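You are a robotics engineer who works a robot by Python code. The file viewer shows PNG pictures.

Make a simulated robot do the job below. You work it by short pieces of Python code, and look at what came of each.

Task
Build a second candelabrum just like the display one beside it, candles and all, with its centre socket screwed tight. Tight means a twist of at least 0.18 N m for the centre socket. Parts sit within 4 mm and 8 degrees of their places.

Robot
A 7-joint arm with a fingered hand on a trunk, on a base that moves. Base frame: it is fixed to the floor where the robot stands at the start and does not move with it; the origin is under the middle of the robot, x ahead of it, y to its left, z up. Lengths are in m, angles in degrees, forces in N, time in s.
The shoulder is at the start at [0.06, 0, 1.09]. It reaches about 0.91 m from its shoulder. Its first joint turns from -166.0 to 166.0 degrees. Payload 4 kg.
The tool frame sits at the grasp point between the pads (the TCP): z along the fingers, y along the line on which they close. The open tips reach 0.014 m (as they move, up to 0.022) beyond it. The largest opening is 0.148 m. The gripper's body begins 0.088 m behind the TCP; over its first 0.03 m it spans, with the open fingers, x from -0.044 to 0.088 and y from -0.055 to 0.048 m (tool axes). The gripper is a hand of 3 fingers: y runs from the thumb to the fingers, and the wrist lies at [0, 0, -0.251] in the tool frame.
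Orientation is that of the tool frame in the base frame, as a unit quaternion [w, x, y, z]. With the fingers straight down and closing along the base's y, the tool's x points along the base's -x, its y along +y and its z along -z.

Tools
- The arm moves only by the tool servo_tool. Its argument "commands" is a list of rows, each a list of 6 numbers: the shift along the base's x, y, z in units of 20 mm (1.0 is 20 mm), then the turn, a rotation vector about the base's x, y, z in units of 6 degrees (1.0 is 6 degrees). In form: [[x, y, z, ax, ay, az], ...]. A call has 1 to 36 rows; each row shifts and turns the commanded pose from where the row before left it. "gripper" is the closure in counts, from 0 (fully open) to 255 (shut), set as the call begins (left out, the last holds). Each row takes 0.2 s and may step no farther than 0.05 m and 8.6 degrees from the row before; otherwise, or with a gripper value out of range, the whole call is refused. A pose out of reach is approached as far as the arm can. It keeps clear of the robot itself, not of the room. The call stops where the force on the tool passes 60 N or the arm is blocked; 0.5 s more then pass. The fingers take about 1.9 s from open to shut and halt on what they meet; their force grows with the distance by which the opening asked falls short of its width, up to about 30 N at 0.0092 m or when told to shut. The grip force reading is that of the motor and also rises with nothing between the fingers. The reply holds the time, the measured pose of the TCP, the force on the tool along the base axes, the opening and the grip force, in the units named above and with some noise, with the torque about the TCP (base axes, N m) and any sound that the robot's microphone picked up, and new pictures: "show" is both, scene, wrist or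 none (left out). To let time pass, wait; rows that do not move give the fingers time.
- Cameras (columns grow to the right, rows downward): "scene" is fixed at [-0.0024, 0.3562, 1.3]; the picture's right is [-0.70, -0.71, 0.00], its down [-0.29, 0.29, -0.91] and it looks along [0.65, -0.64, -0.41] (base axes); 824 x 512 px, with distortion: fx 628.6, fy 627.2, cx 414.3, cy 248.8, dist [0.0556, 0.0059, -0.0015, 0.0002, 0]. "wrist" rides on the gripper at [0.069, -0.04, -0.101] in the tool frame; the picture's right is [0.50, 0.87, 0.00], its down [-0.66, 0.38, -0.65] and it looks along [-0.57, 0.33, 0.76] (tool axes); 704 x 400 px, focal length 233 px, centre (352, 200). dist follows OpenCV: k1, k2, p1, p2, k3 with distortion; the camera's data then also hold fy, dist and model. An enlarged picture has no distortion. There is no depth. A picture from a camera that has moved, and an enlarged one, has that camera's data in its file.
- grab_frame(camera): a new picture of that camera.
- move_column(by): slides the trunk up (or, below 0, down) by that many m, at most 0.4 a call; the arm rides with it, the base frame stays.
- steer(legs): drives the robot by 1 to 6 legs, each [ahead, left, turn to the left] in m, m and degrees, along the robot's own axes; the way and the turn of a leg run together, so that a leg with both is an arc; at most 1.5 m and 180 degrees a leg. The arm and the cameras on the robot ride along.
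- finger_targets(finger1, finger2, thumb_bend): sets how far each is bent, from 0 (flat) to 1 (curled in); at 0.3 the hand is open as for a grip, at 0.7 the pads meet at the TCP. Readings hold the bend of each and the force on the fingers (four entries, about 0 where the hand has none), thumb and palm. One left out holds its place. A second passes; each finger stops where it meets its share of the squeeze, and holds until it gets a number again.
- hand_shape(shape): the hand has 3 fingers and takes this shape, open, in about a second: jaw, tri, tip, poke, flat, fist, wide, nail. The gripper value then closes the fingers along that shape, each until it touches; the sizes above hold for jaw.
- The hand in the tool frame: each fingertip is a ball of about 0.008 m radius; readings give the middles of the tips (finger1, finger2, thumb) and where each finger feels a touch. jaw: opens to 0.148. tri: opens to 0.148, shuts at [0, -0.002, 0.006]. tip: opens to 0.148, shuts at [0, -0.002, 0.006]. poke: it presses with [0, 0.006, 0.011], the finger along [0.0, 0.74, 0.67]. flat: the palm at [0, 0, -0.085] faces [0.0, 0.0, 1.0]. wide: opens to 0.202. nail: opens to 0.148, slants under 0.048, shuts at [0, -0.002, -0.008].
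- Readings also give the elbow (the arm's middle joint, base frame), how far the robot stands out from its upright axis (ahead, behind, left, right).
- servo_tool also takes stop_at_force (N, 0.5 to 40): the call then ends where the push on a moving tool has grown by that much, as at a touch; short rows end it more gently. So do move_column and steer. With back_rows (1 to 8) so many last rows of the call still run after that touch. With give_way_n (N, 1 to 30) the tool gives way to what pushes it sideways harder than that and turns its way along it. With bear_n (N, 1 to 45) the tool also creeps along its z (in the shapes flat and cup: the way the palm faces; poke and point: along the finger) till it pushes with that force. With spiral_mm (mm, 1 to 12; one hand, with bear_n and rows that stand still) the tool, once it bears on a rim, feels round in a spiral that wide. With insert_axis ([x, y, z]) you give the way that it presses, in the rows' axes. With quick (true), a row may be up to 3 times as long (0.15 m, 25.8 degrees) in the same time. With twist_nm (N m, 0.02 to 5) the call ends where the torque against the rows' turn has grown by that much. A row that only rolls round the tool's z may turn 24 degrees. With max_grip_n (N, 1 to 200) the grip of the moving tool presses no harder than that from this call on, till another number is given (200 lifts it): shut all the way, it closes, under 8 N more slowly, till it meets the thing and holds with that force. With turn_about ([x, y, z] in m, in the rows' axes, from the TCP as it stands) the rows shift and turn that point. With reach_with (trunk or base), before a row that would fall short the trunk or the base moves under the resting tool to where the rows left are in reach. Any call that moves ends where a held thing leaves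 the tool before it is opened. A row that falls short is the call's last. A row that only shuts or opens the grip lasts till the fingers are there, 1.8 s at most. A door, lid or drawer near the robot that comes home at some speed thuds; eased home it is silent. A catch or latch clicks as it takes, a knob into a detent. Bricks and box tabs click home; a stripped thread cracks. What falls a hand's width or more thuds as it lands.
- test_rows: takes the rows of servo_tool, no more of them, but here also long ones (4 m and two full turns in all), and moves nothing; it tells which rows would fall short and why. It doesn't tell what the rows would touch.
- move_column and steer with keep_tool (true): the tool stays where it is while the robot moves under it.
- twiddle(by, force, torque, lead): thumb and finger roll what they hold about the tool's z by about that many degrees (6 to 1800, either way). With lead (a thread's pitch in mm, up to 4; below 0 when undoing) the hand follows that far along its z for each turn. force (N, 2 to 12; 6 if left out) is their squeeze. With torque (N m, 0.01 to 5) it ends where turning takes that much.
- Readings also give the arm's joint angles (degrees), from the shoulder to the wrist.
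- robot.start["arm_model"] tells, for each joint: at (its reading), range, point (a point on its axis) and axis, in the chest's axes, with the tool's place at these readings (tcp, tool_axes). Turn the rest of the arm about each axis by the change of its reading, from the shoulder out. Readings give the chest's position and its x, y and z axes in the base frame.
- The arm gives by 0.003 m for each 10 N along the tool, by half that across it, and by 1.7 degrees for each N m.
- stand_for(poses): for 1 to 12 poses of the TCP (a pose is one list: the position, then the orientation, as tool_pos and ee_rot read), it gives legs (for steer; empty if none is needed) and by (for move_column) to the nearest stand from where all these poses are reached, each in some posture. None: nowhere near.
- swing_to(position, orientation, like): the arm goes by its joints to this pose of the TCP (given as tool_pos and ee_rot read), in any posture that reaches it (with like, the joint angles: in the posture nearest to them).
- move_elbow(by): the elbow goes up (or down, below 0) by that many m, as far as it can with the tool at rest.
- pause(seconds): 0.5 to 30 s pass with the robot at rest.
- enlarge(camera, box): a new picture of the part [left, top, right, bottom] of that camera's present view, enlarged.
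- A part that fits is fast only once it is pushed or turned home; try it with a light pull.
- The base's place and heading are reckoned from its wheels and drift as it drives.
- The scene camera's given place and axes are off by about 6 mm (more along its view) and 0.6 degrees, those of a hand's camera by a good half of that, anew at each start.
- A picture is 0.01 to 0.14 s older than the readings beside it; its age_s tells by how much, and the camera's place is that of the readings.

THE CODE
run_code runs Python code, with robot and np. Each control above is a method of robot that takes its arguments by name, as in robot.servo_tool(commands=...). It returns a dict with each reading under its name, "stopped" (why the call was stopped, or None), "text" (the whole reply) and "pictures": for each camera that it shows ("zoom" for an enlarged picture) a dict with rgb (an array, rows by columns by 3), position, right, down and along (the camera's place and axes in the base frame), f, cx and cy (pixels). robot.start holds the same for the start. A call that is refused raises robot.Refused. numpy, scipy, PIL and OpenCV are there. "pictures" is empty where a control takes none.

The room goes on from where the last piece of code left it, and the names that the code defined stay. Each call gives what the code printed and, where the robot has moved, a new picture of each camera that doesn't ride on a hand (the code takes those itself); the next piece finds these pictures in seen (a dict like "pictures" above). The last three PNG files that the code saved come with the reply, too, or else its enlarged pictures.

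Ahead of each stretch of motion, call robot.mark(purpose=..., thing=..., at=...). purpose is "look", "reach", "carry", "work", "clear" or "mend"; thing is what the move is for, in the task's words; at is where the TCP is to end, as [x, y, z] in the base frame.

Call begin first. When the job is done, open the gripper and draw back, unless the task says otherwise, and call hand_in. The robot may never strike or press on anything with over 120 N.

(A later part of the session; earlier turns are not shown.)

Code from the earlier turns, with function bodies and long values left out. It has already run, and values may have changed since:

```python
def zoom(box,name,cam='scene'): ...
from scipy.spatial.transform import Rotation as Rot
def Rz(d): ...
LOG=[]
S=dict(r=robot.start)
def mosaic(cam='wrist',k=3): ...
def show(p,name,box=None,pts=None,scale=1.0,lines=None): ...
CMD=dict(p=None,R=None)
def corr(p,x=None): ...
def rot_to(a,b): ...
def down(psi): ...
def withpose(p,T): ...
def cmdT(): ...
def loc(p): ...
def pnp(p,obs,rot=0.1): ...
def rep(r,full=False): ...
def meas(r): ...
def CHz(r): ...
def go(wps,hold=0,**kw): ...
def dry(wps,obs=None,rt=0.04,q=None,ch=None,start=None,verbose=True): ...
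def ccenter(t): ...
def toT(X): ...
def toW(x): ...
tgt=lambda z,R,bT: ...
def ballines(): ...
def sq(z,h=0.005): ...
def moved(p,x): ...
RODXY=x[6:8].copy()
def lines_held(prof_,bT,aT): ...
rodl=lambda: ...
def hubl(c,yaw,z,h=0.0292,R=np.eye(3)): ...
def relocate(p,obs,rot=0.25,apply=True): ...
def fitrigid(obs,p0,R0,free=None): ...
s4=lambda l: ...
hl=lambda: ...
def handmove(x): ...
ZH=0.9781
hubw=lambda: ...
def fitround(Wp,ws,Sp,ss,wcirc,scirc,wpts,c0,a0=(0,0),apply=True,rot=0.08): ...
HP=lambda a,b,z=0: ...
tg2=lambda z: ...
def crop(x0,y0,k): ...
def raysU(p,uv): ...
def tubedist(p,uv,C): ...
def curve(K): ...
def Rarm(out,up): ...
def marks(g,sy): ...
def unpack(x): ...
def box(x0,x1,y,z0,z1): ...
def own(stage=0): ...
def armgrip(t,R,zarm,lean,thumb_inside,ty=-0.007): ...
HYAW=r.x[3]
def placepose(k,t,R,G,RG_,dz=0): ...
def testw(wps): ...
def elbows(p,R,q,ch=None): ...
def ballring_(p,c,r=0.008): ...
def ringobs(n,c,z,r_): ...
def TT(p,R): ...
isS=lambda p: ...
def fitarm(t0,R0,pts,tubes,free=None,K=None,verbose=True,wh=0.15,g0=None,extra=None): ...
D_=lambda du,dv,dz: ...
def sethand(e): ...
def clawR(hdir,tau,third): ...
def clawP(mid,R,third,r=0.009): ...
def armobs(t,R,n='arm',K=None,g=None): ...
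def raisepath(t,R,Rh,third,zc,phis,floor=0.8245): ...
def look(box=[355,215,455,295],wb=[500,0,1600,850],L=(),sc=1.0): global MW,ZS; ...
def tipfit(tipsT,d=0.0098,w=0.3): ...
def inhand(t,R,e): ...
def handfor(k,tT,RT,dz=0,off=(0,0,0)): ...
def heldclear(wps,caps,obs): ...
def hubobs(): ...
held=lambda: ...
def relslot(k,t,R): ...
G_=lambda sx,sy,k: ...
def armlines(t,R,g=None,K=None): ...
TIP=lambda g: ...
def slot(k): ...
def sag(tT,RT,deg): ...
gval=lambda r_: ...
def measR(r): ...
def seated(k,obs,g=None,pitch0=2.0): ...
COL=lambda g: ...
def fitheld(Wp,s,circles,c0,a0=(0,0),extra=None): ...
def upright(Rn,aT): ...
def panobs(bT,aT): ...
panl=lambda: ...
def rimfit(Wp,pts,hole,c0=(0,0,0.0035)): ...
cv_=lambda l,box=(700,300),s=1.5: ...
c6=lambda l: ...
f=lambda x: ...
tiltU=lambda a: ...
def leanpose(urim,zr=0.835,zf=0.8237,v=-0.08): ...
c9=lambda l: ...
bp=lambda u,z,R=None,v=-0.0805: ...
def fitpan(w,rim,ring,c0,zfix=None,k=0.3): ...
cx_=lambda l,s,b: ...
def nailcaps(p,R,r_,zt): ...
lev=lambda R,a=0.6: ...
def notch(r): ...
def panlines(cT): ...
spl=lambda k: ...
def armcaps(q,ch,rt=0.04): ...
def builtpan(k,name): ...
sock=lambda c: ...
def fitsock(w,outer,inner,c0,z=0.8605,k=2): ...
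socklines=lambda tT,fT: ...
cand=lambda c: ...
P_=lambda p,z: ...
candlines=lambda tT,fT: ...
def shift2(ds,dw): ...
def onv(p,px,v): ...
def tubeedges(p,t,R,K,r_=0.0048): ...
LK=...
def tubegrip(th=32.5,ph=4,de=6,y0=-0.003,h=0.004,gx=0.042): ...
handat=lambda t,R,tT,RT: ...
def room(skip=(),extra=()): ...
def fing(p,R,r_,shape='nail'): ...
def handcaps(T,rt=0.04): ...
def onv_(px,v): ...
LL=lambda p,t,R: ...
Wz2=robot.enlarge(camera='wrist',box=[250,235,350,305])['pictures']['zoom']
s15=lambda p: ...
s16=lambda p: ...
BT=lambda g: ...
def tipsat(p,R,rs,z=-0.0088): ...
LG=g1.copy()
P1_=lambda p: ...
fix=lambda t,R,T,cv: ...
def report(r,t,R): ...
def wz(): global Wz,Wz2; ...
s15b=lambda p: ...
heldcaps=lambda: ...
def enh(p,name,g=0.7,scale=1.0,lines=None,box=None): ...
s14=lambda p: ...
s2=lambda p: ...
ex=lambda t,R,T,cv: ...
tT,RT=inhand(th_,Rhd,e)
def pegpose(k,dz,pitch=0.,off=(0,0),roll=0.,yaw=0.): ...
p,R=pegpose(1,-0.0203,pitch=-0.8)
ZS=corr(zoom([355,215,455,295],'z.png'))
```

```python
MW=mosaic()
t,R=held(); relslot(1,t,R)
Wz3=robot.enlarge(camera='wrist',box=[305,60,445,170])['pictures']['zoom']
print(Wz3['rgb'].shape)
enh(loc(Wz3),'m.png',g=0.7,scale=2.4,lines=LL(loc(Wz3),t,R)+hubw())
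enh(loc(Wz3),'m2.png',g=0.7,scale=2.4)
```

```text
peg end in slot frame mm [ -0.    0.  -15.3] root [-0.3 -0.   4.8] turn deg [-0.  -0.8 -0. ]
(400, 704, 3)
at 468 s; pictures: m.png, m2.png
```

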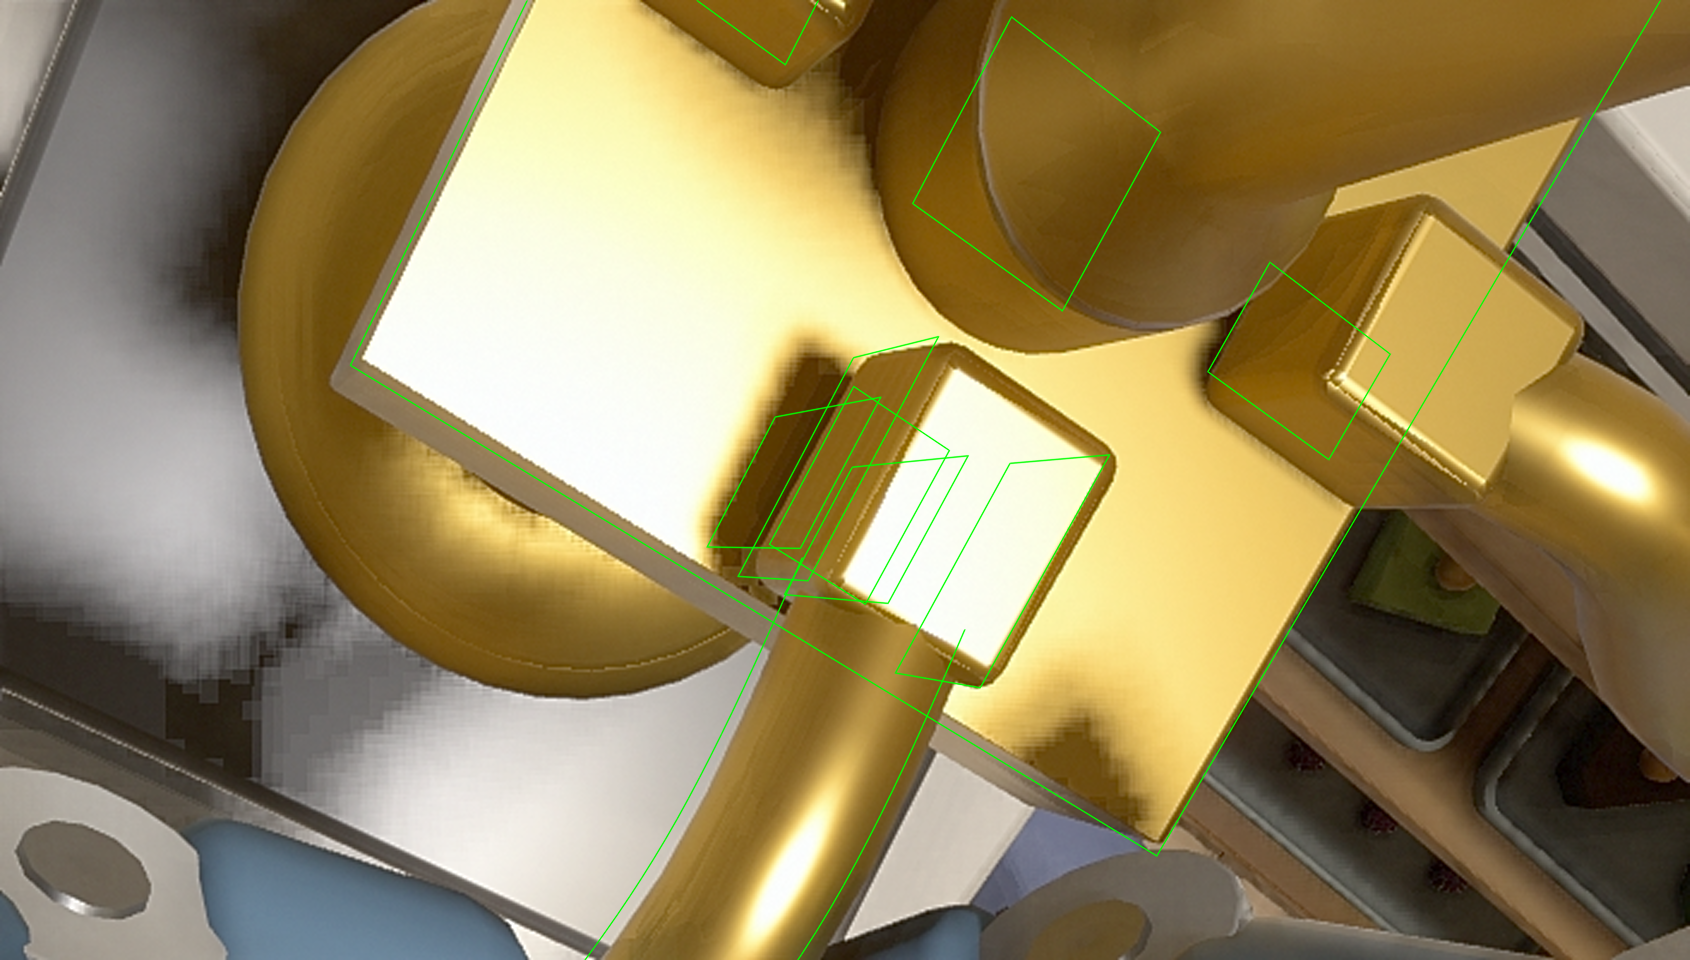

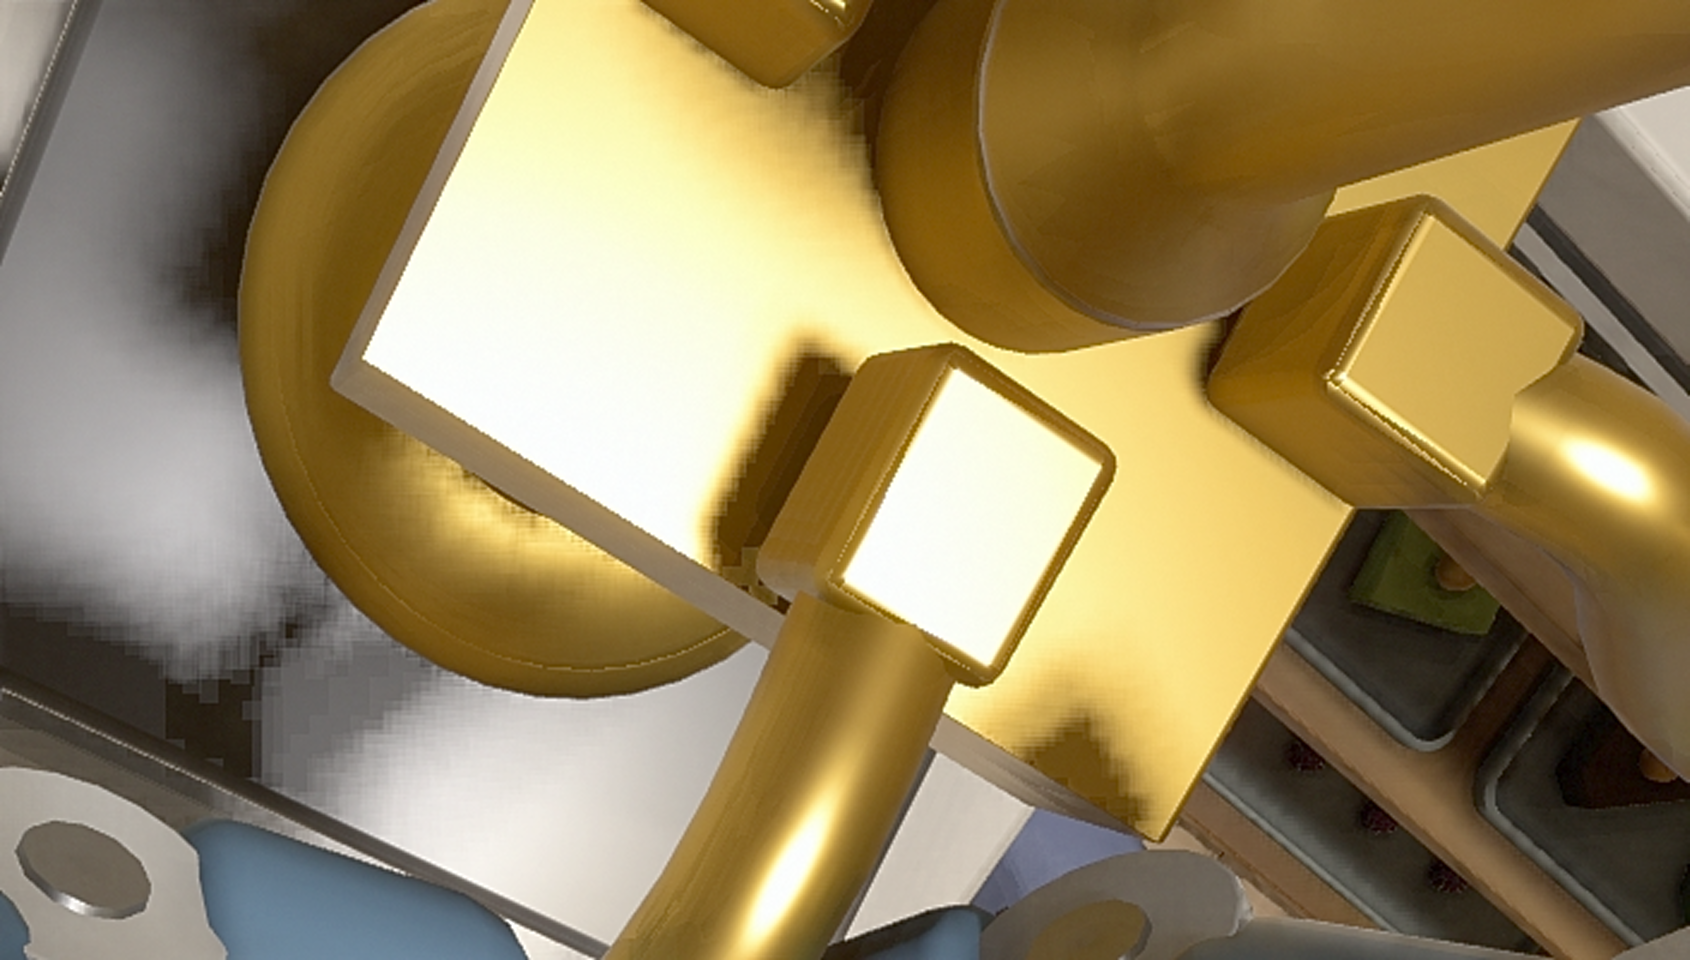

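```python
Rh=Rz(HYAW+90)
H=lambda X:(Rh.T@(np.array(X)-np.r_[RODXY,ZH])*1000).round(1)
for n,a,b,r_ in fing(CMD['p'],CMD['R'],[0.0093,0.0093,0.0138]): print(n,H(a),H(b),r_)
print([H(toW(x)) for x in S['r']['fingertips']], [H(toW(x)) for x in S['r']['touch']])
enh(loc(Wz2),'m.png',g=0.7,scale=1.5,lines=LL(loc(Wz2),t,R))
show(loc(MW),'m2.png',box=[700,100,1500,750],scale=1.6,lines=LL(loc(MW),t,R)+hubw()+[np.array([a,b]) for n,a,b,r_ in fing(CMD['p'],CMD['R'],[0.0093,0.0093,0.0138])])
show(ZS,'z.png',scale=1.6,lines=LL(ZS,t,R)+hubw()+[np.array([a,b]) for n,a,b,r_ in fing(CMD['p'],CMD['R'],[0.0093,0.0093,0.0138])])
```

```text
f1 [42.5 16.8 26. ] [55.1  7.9 13.4] 0.009
f1m [36.1 28.3 62.4] [42.5 16.8 26. ] 0.01
f1p [ 72.1  21.2 106.2] [36.1 28.3 62.4] 0.0105
f2 [86.7 18.6  5. ] [69.6  8.5  6.5] 0.009
f2m [118.2  31.5  23.4] [86.7 18.6  5. ] 0.01
f2p [130.   23.5  78.7] [118.2  31.5  23.4] 0.0105
th [ 66.2 -29.2  14.9] [ 63.  -10.2   9.7] 0.009
thm [ 79.9 -52.   41.9] [ 66.2 -29.2  14.9] 0.01
thp [102.9 -33.1  91.8] [ 79.9 -52.   41.9] 0.0105
[array([57.4, 10.6, 13.4]), array([67.9, 10.9,  8.2]), array([ 62.9, -10.2,   9.5])] [array([58.8,  7.6, 10.4]), array([64.9,  5.9,  6.1]), array([62.6, -6.1,  9.5])]
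at 468 s; pictures: m.png, m2.png, z.png
```

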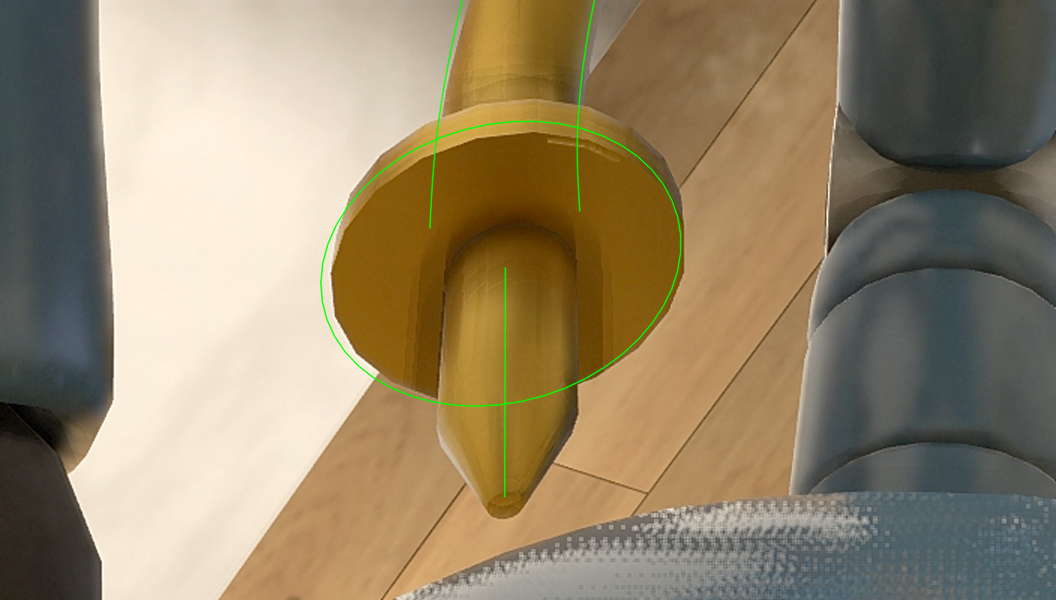

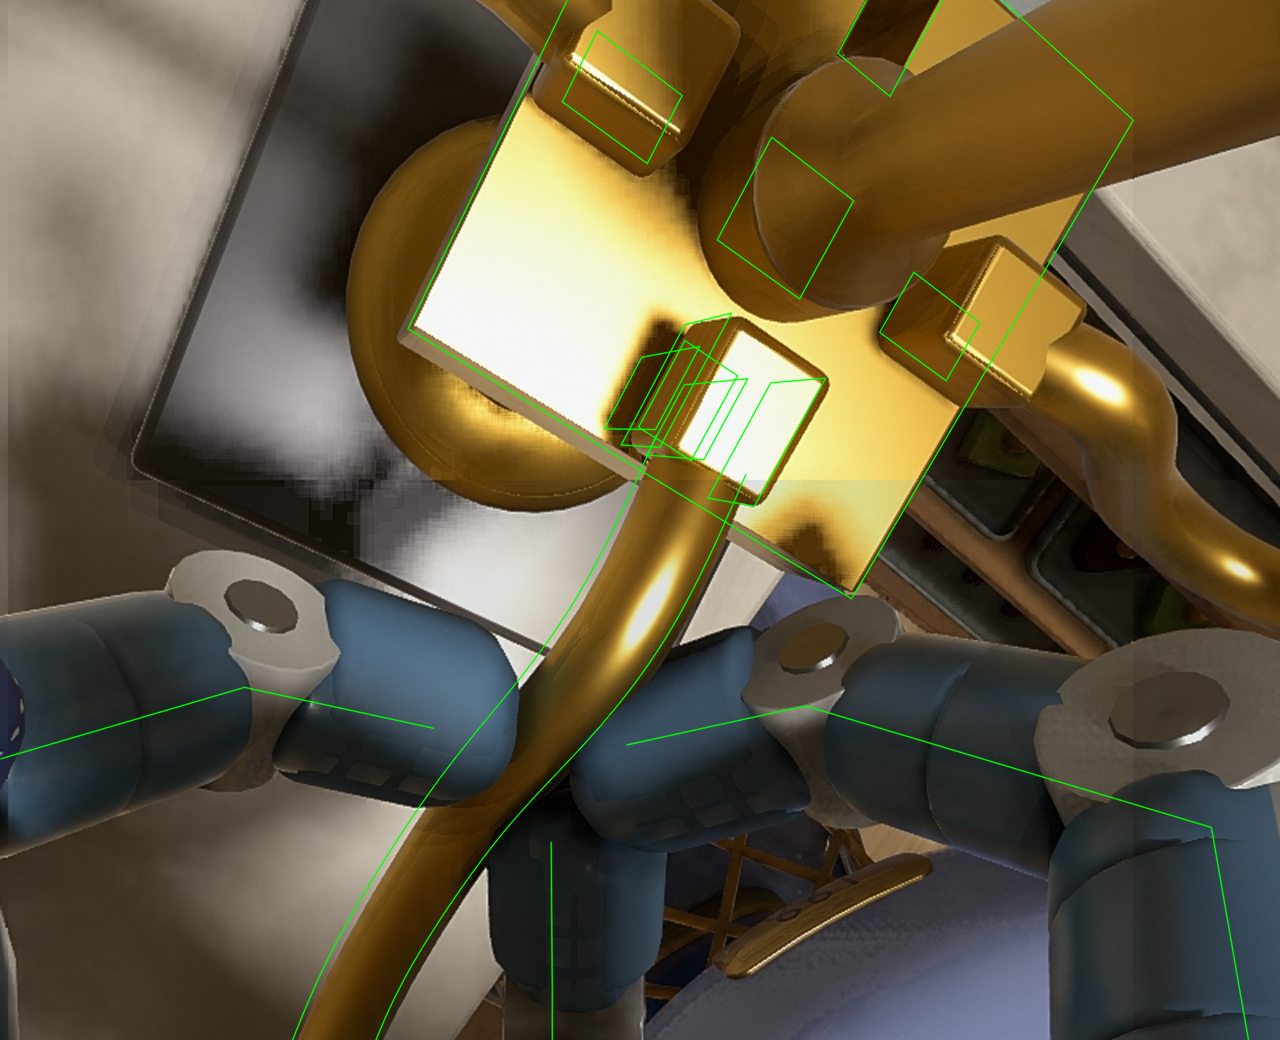

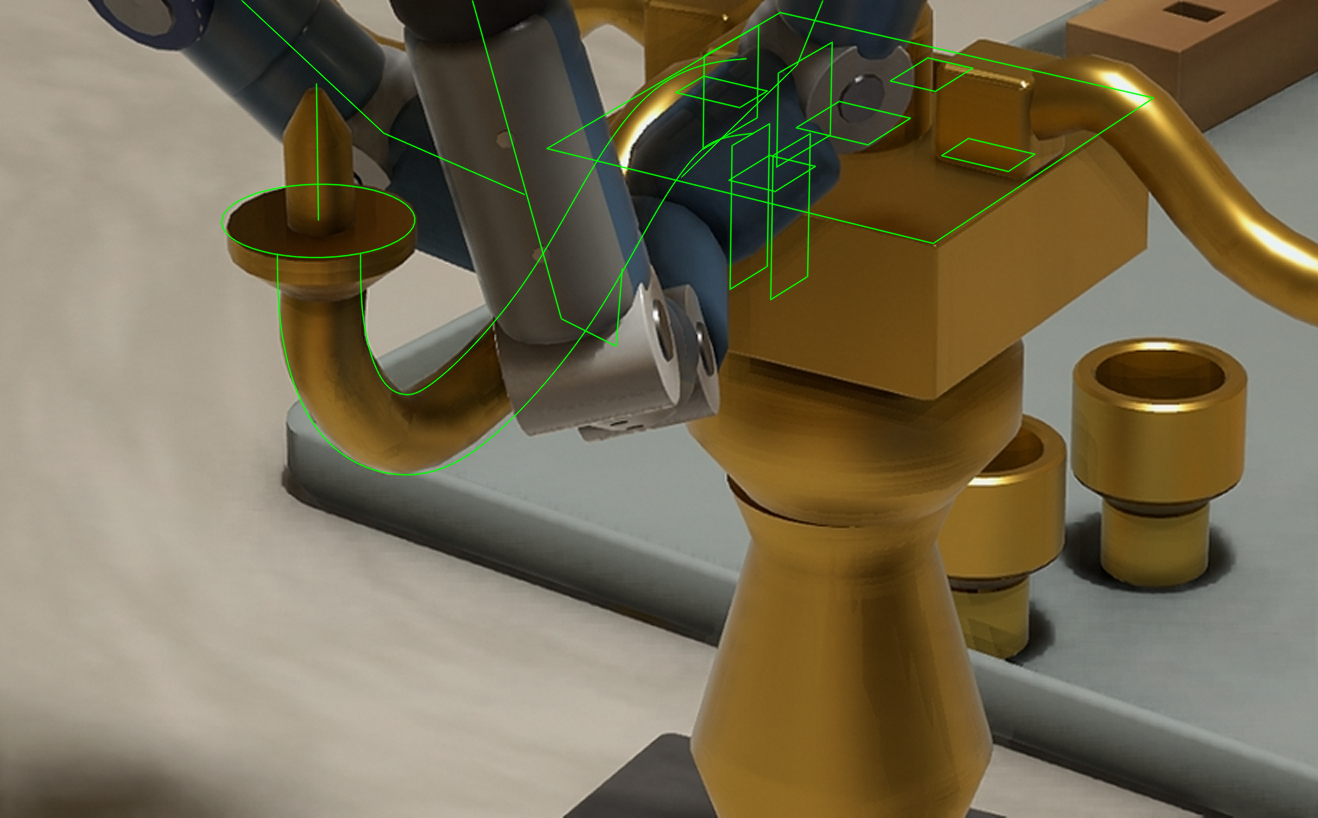

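```python
for r_,p_,R_ in LOG[-14:]:
    print(r_['time_s'],H(p_),'F hub',(Rh.T@np.array(r_.get('mean force',r_['force']))).round(1),'T',(Rh.T@np.array(r_['wrist_torque'])).round(2),'mean' if 'mean force' in r_ else '',r_['finger forces'],(r_['stopped'] or '')[:30])
r=rep(robot.pause(seconds=0.8)); print(r['text']); print((Rh.T@np.array(r.get('mean force',r['force']))).round(1),(Rh.T@np.array(r['wrist_torque'])).round(2))
```

```text
444.7 [-369.1 -102.1 -136.7] F hub [-0.7 -0.2  0.7] T [ 0.01 -0.01  0.01] mean [0.0, 0.0, 0.0, 0.0, 0.0, 0.1] 
445.5 [-366.1 -102.5 -137. ] F hub [-0.  -0.6 -1. ] T [-0.   -0.02  0.01]  [0.0, 0.1, 0.0, 0.0, 0.0, 0.1] 
448.0 [-366.4 -102.4 -136.9] F hub [-2.   0.   1.3] T [ 0.01  0.01 -0.01] mean [12.9, 0.1, 0.0, 0.0, 9.2, 0.0] 
449.4 [-365.9 -102.6 -137. ] F hub [-0.9  0.2  0.5] T [-0.03 -0.03  0.01] mean [0.4, 0.1, 0.0, 0.1, 0.0, 0.0] 
451.0 [-369.  -105.6 -136.2] F hub [-0.   0.4  0.3] T [0.   0.01 0.05]  [0.0, 0.0, 0.0, 0.0, 0.0, 0.0] 
453.3 [-369.2 -105.3 -136. ] F hub [-0.3  0.2 -0.2] T [ 0.01 -0.01  0.  ] mean [8.0, 7.5, 0.0, 0.0, 9.7, 0.0] 
455.4 [-368.6 -104.8  -96.4] F hub [ 0.6 -0.4 -0.3] T [-0.03  0.02 -0.01]  [6.7, 7.7, 0.1, 0.0, 8.4, 0.0] 
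457.0 [-289.5  -73.5   12.7] F hub [-0.2  0.  -0.6] T [-0.05  0.02  0.02]  [6.8, 7.8, 0.0, 0.0, 8.5, 0.0] 
461.5 [60.7  4.1 25.7] F hub [ 0.2 -0.7 -0.6] T [ 0.01 -0.   -0.01]  [5.3, 5.3, 0.1, 0.0, 7.7, 0.0] 
462.9 [58.8  6.  18.2] F hub [-0.5 -0.1 -0.5] T [0.02 0.04 0.01]  [5.3, 6.3, 0.0, 0.0, 8.5, 0.0] 
464.6 [56.8  6.7  8. ] F hub [-0.3 -0.4 -0.8] T [ 0.01 -0.   -0.03]  [5.2, 6.3, 0.0, 0.1, 8.5, 0.0] 
466.0 [57.4  5.7  2.8] F hub [-1.2 -0.6 -1.1] T [ 0.01 -0.    0.03]  [5.2, 7.5, 0.0, 0.1, 8.2, 0.0] stopped in row 4: the force on
467.1 [56.7  6.2  1.2] F hub [-0.2  0.9 -0.2] T [0.01 0.03 0.01]  [6.5, 9.4, 0.0, 0.0, 9.7, 0.0] stopped in row 3: the force on
468.1 [59.4  5.3 -0.1] F hub [-0.8 -0.4  2.9] T [-0.03 -0.   -0.01]  [6.7, 9.2, 0.0, 0.1, 9.1, 0.0] stopped in row 3: the force on
t 468.9 stop  | uv [0.0875 0.1737 0.978 ] F [-0.4, -1.06, 2.55] T [0.02, -0.04, 0.02] gap 0.0109 grip 8.6 ff [6.7, 9.3, 9.0, 0.0] 
  q [70.8, -5.5, 107.1, 137.8, 150.0, -45.0, 21.5] tips [[0.0058, 0.0073, -0.0098], [-0.0059, 0.0071, -0.0096], [0.0, -0.0138, -0.0086]] touch [[0.0038, 0.0046, -0.0082], [-0.0031, 0.0026, -0.0059], [0.0001, -0.0093, -0.0075]]
time_s: 468.9
tool_pos: [0.5336, -0.144, 0.9795]
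ee_rot: [0.138, 0.782, -0.581, 0.175]
force: [-0.8, -0.2, 2.3]
mean force: [-0.4, -1.06, 2.55]
wrist_torque: [0.02, -0.04, 0.02]
finger_gap: 0.0109
grip_force: 8.6
shape: nail
bend: [0.75, 0.74, 0.6]
finger forces: [6.7, 9.3, 0.1, 0.0, 9.0, 0.0]
fingertips: [[0.0058, 0.0073, -0.0098], [-0.0059, 0.0071, -0.0096], [0.0, -0.0138, -0.0086]]
touch: [[0.0038, 0.0046, -0.0082], [-0.0031, 0.0026, -0.0059], [0.0001, -0.0093, -0.0075]]
joint angles: [70.8, -5.5, 107.1, 137.8, 150.0, -45.0, 21.5]
elbow: [0.2701, -0.0855, 1.4227]
trunk travel left (down, up): [-0.527, 0.063]
robot x, y, heading: [0.1815, -0.1044, -20.5]
stands out: [0.413, 0.338, 0.32, 0.298]
chest position: [0.178, -0.106, 1.0911]
chest axes: [[0.9381, -0.3464, 0.0001], [0.3464, 0.9381, 0.0], [-0.0001, 0.0, 1.0]]
[-0.9  0.6  2.6] [-0.04 -0.01  0.02]
at 469 s; pictures: scene
```

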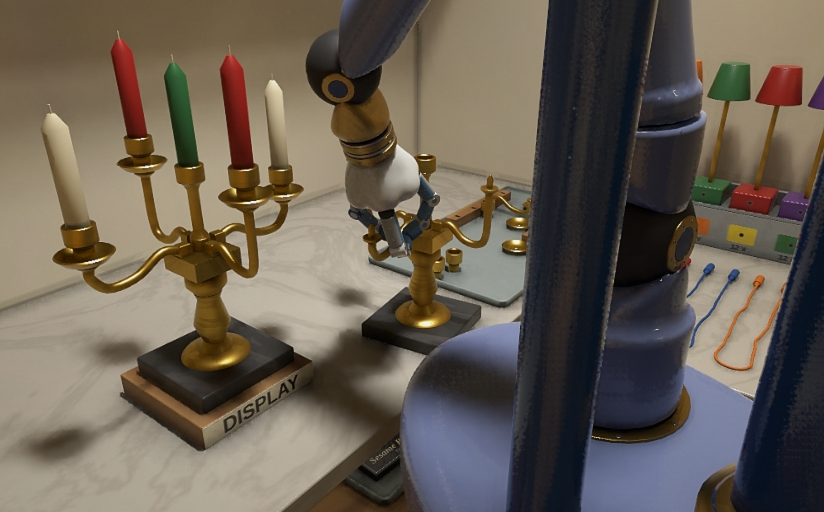

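```python
p1,R1_=pegpose(1,-0.0148,pitch=-3.0,off=(0,0.0004)); p2,R2_=pegpose(1,-0.0208,pitch=-2.6,off=(0,0.0004))
print(H(CMD['p']),H(p1),H(p2))
dry([(p1,R1_,0.02),(p2,R2_,0.014)],obs=room(skip=('hub','ccol')),rt=0.012)
r=go([(p1,R1_,0.02)])
r=go([(p2,R2_,0.012)],stop_at_force=4)
wz()
ZS=corr(zoom([355,215,455,295],'z.png'))
```

```text
[58.7  3.5  1.9] [58.   3.9  3.9] [58.2  3.9 -2.4]
rows 6 ikerr 0.0000 clear 0.0205 ('f1p', 'ccup') q_end [ 73.  -6. 108. 137. 154. -44.  17.] elbow [-0.162  0.271  1.424] margin [ 91.  78.  39.  10.  10.  69. 152.] maxstep 1.0
 test: every row is in reach
t 470.3 stop  | uv [0.0854 0.1719 0.9813] F [-0.3, 1.0, 0.2] T [-0.03, -0.03, 0.01] gap 0.0103 grip 8.1 ff [5.2, 8.7, 8.8, 0.0] 
  q [70.7, -3.0, 106.2, 137.5, 149.8, -45.9, 20.4] tips [[0.0055, 0.0075, -0.0095], [-0.008, 0.006, -0.01], [0.0, -0.0138, -0.0086]] touch [[0.0038, 0.0033, -0.0065], [-0.0046, 0.002, -0.006], [0.0, -0.0084, -0.0077]]
  cmd-meas mm [3.  1.5 1.6] deg [-0.83 -0.11  0.89]
t 471.4 stop  | uv [0.0863 0.1721 0.9746] F [0.0, 1.8, 0.5] T [-0.05, 0.02, 0.04] gap 0.0108 grip 8.1 ff [4.9, 7.9, 9.1, 0.0] 
  q [71.5, -5.5, 106.5, 138.2, 151.5, -43.6, 19.2] tips [[0.0055, 0.0075, -0.0095], [-0.008, 0.006, -0.01], [0.0, -0.0138, -0.0086]] touch [[0.0044, 0.0024, -0.008], [-0.0051, 0.0012, -0.0058], [-0.0002, -0.0089, -0.0087]]
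  cmd-meas mm [2.6 1.4 1. ] deg [-0.94 -0.39  0.91]
at 471 s; pictures: scene, m.png, z.png
```

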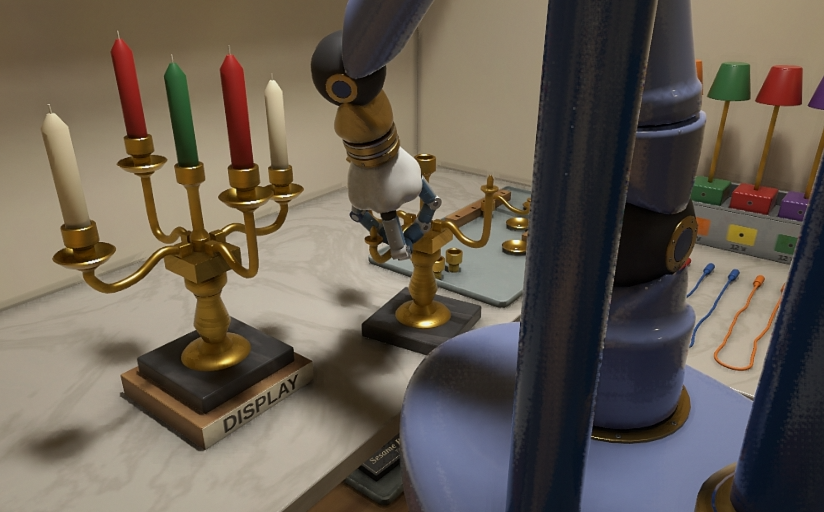

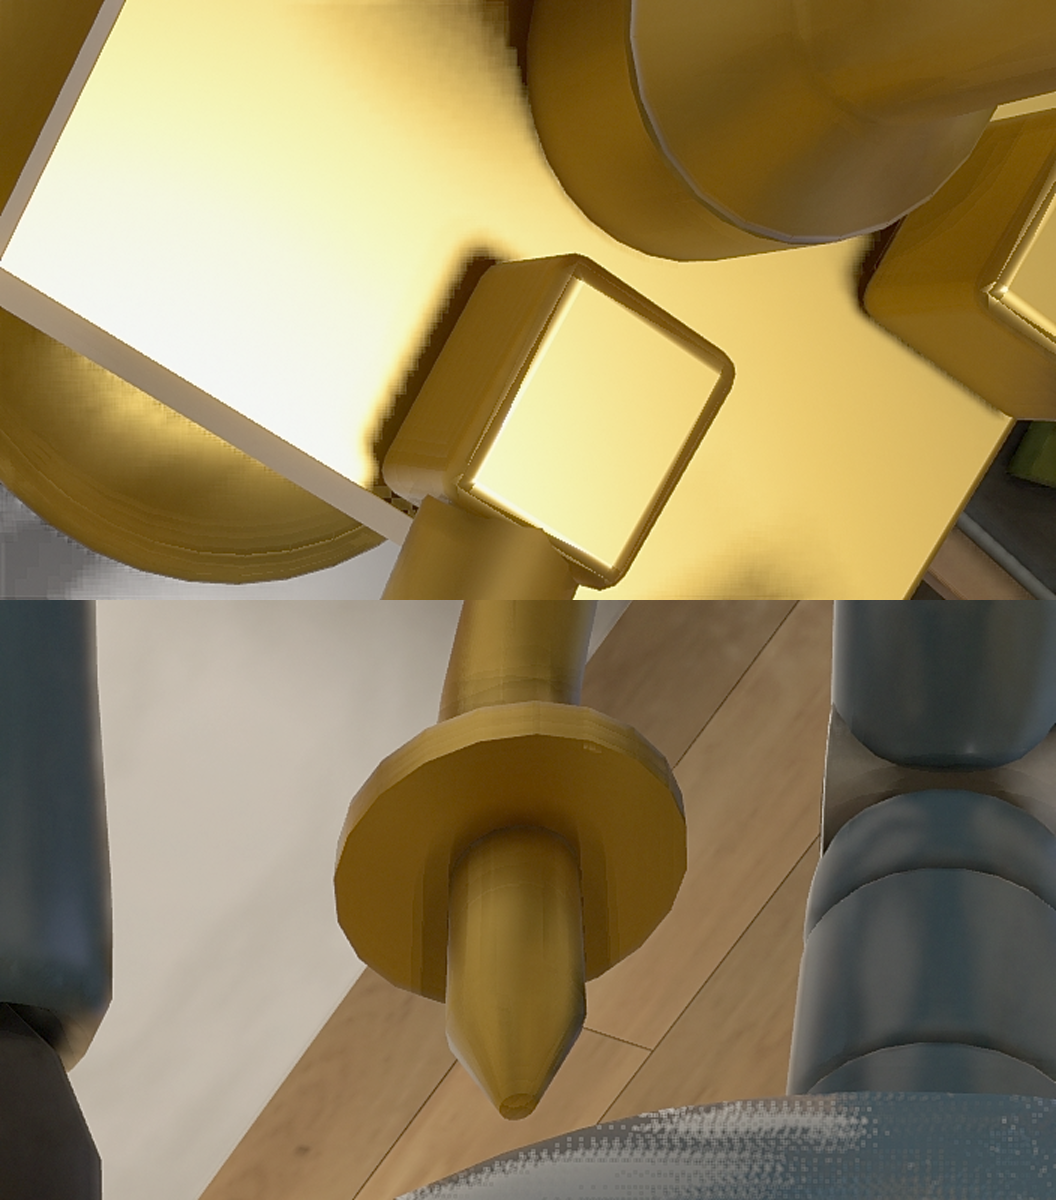

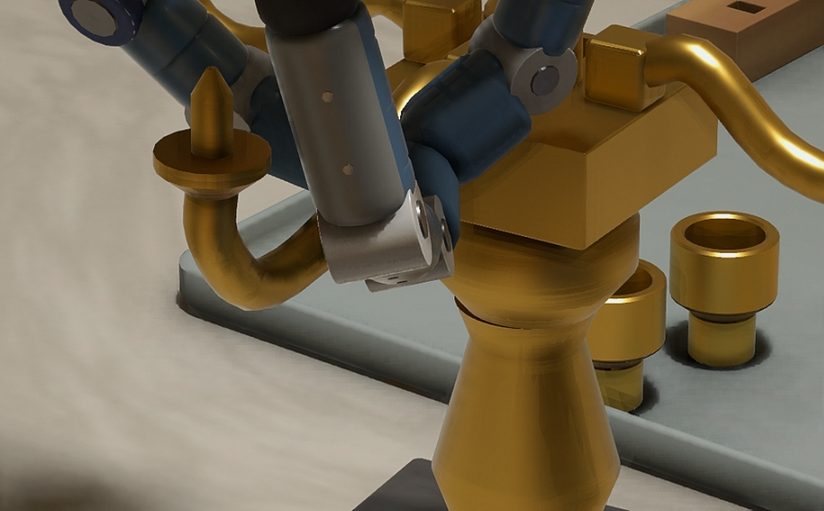

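```python
p2,R2_=pegpose(1,-0.0235,pitch=-2.6,off=(0.0002,0.0001))
r=go([(p2,R2_,0.008)],stop_at_force=3.5)
print((Rh.T@np.array(r['force'])).round(1),(Rh.T@np.array(r['wrist_torque'])).round(2))
wz()
ZS=corr(zoom([355,215,455,295],'z.png'))
```

```text
t 472.5 stop stopped in row 2: the force on the tool changed by as much as was asked; the commanded pos | uv [0.0867 0.172  0.9742] F [-0.7, 2.8, 0.8] T [0.01, 0.0, 0.02] gap 0.011 grip 9.6 ff [5.9, 9.1, 9.8, 0.0] 
  q [71.7, -5.8, 106.5, 138.1, 151.8, -43.4, 18.9] tips [[0.0065, 0.0066, -0.01], [-0.008, 0.006, -0.01], [0.0, -0.0138, -0.0086]] touch [[0.0038, 0.0027, -0.0079], [-0.0056, 0.0004, -0.0066], [0.0003, -0.0089, -0.0089]]
  stopped at [0.089  0.1726 0.9757] short of the end by mm [ 0.2  0.3 -2.7]
[2.9 0.  0.8] [-0.   -0.01  0.02]
at 473 s; pictures: scene, m.png, z.png
```

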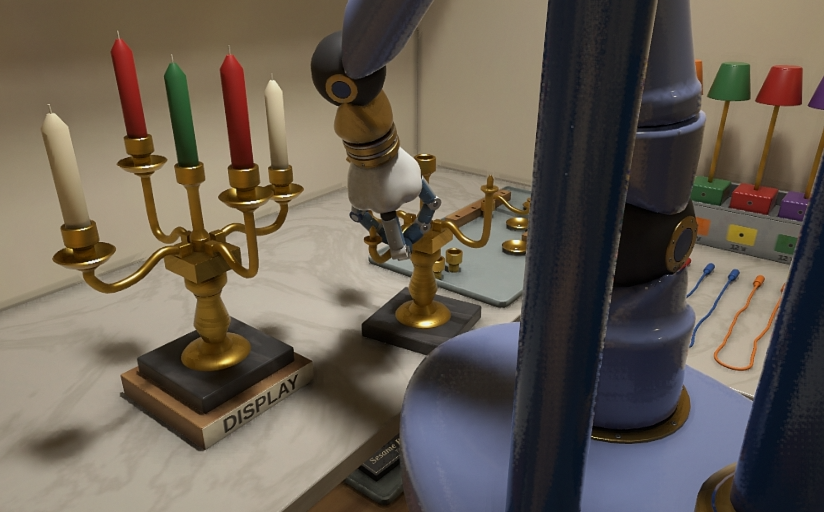

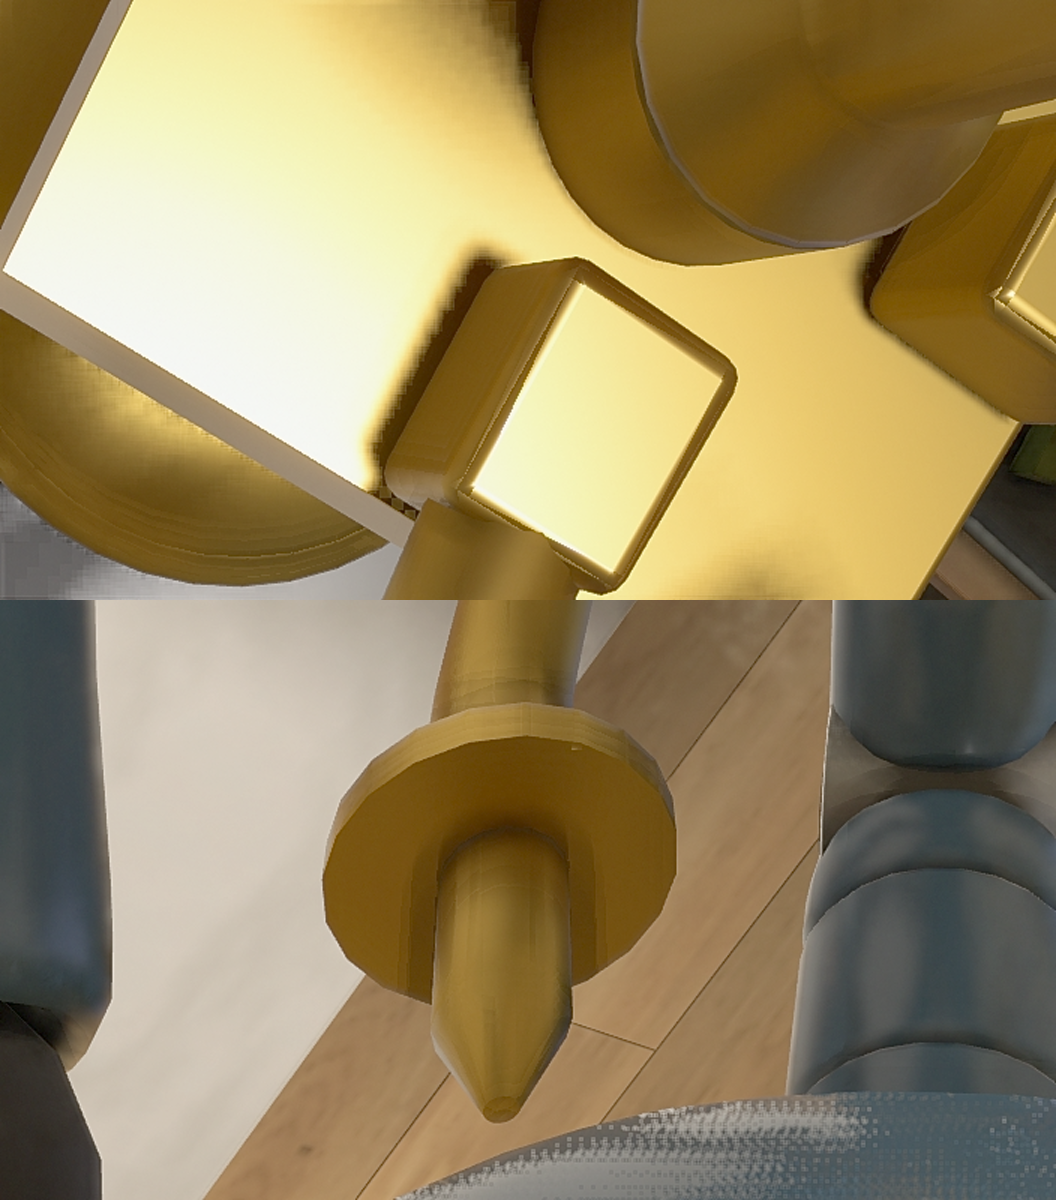

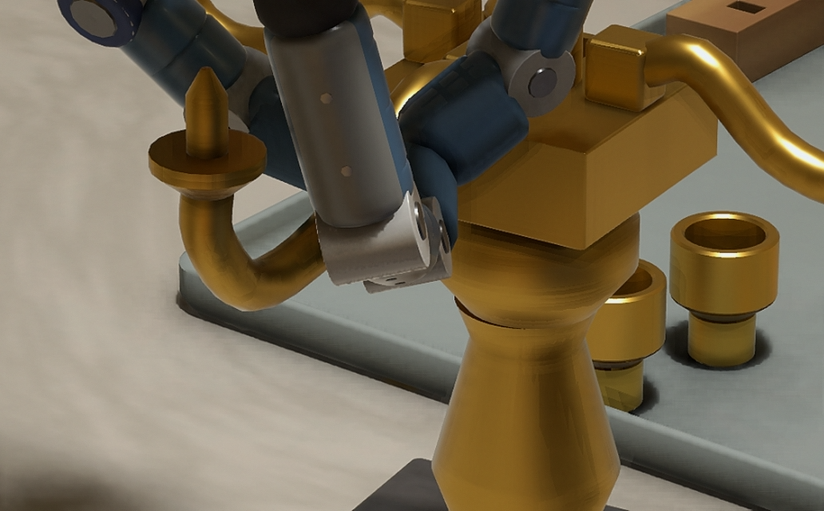

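```python
Wz3=robot.enlarge(camera='wrist',box=[310,30,450,150])['pictures']['zoom']
L=hubw()[:1]
for k in (0,1,2):
    ts,Rs=slot(k); L+=armlines(ts,Rs,LG,LK)[1:3]
enh(loc(Wz3),'m.png',g=0.7,scale=2.4,lines=L)
ts,Rs=slot(1)
show(ZS,'z.png',scale=1.6,lines=LL(ZS,ts,Rs)+hubw()[:1])
```

```text
at 473 s; pictures: m.png, z.png
```

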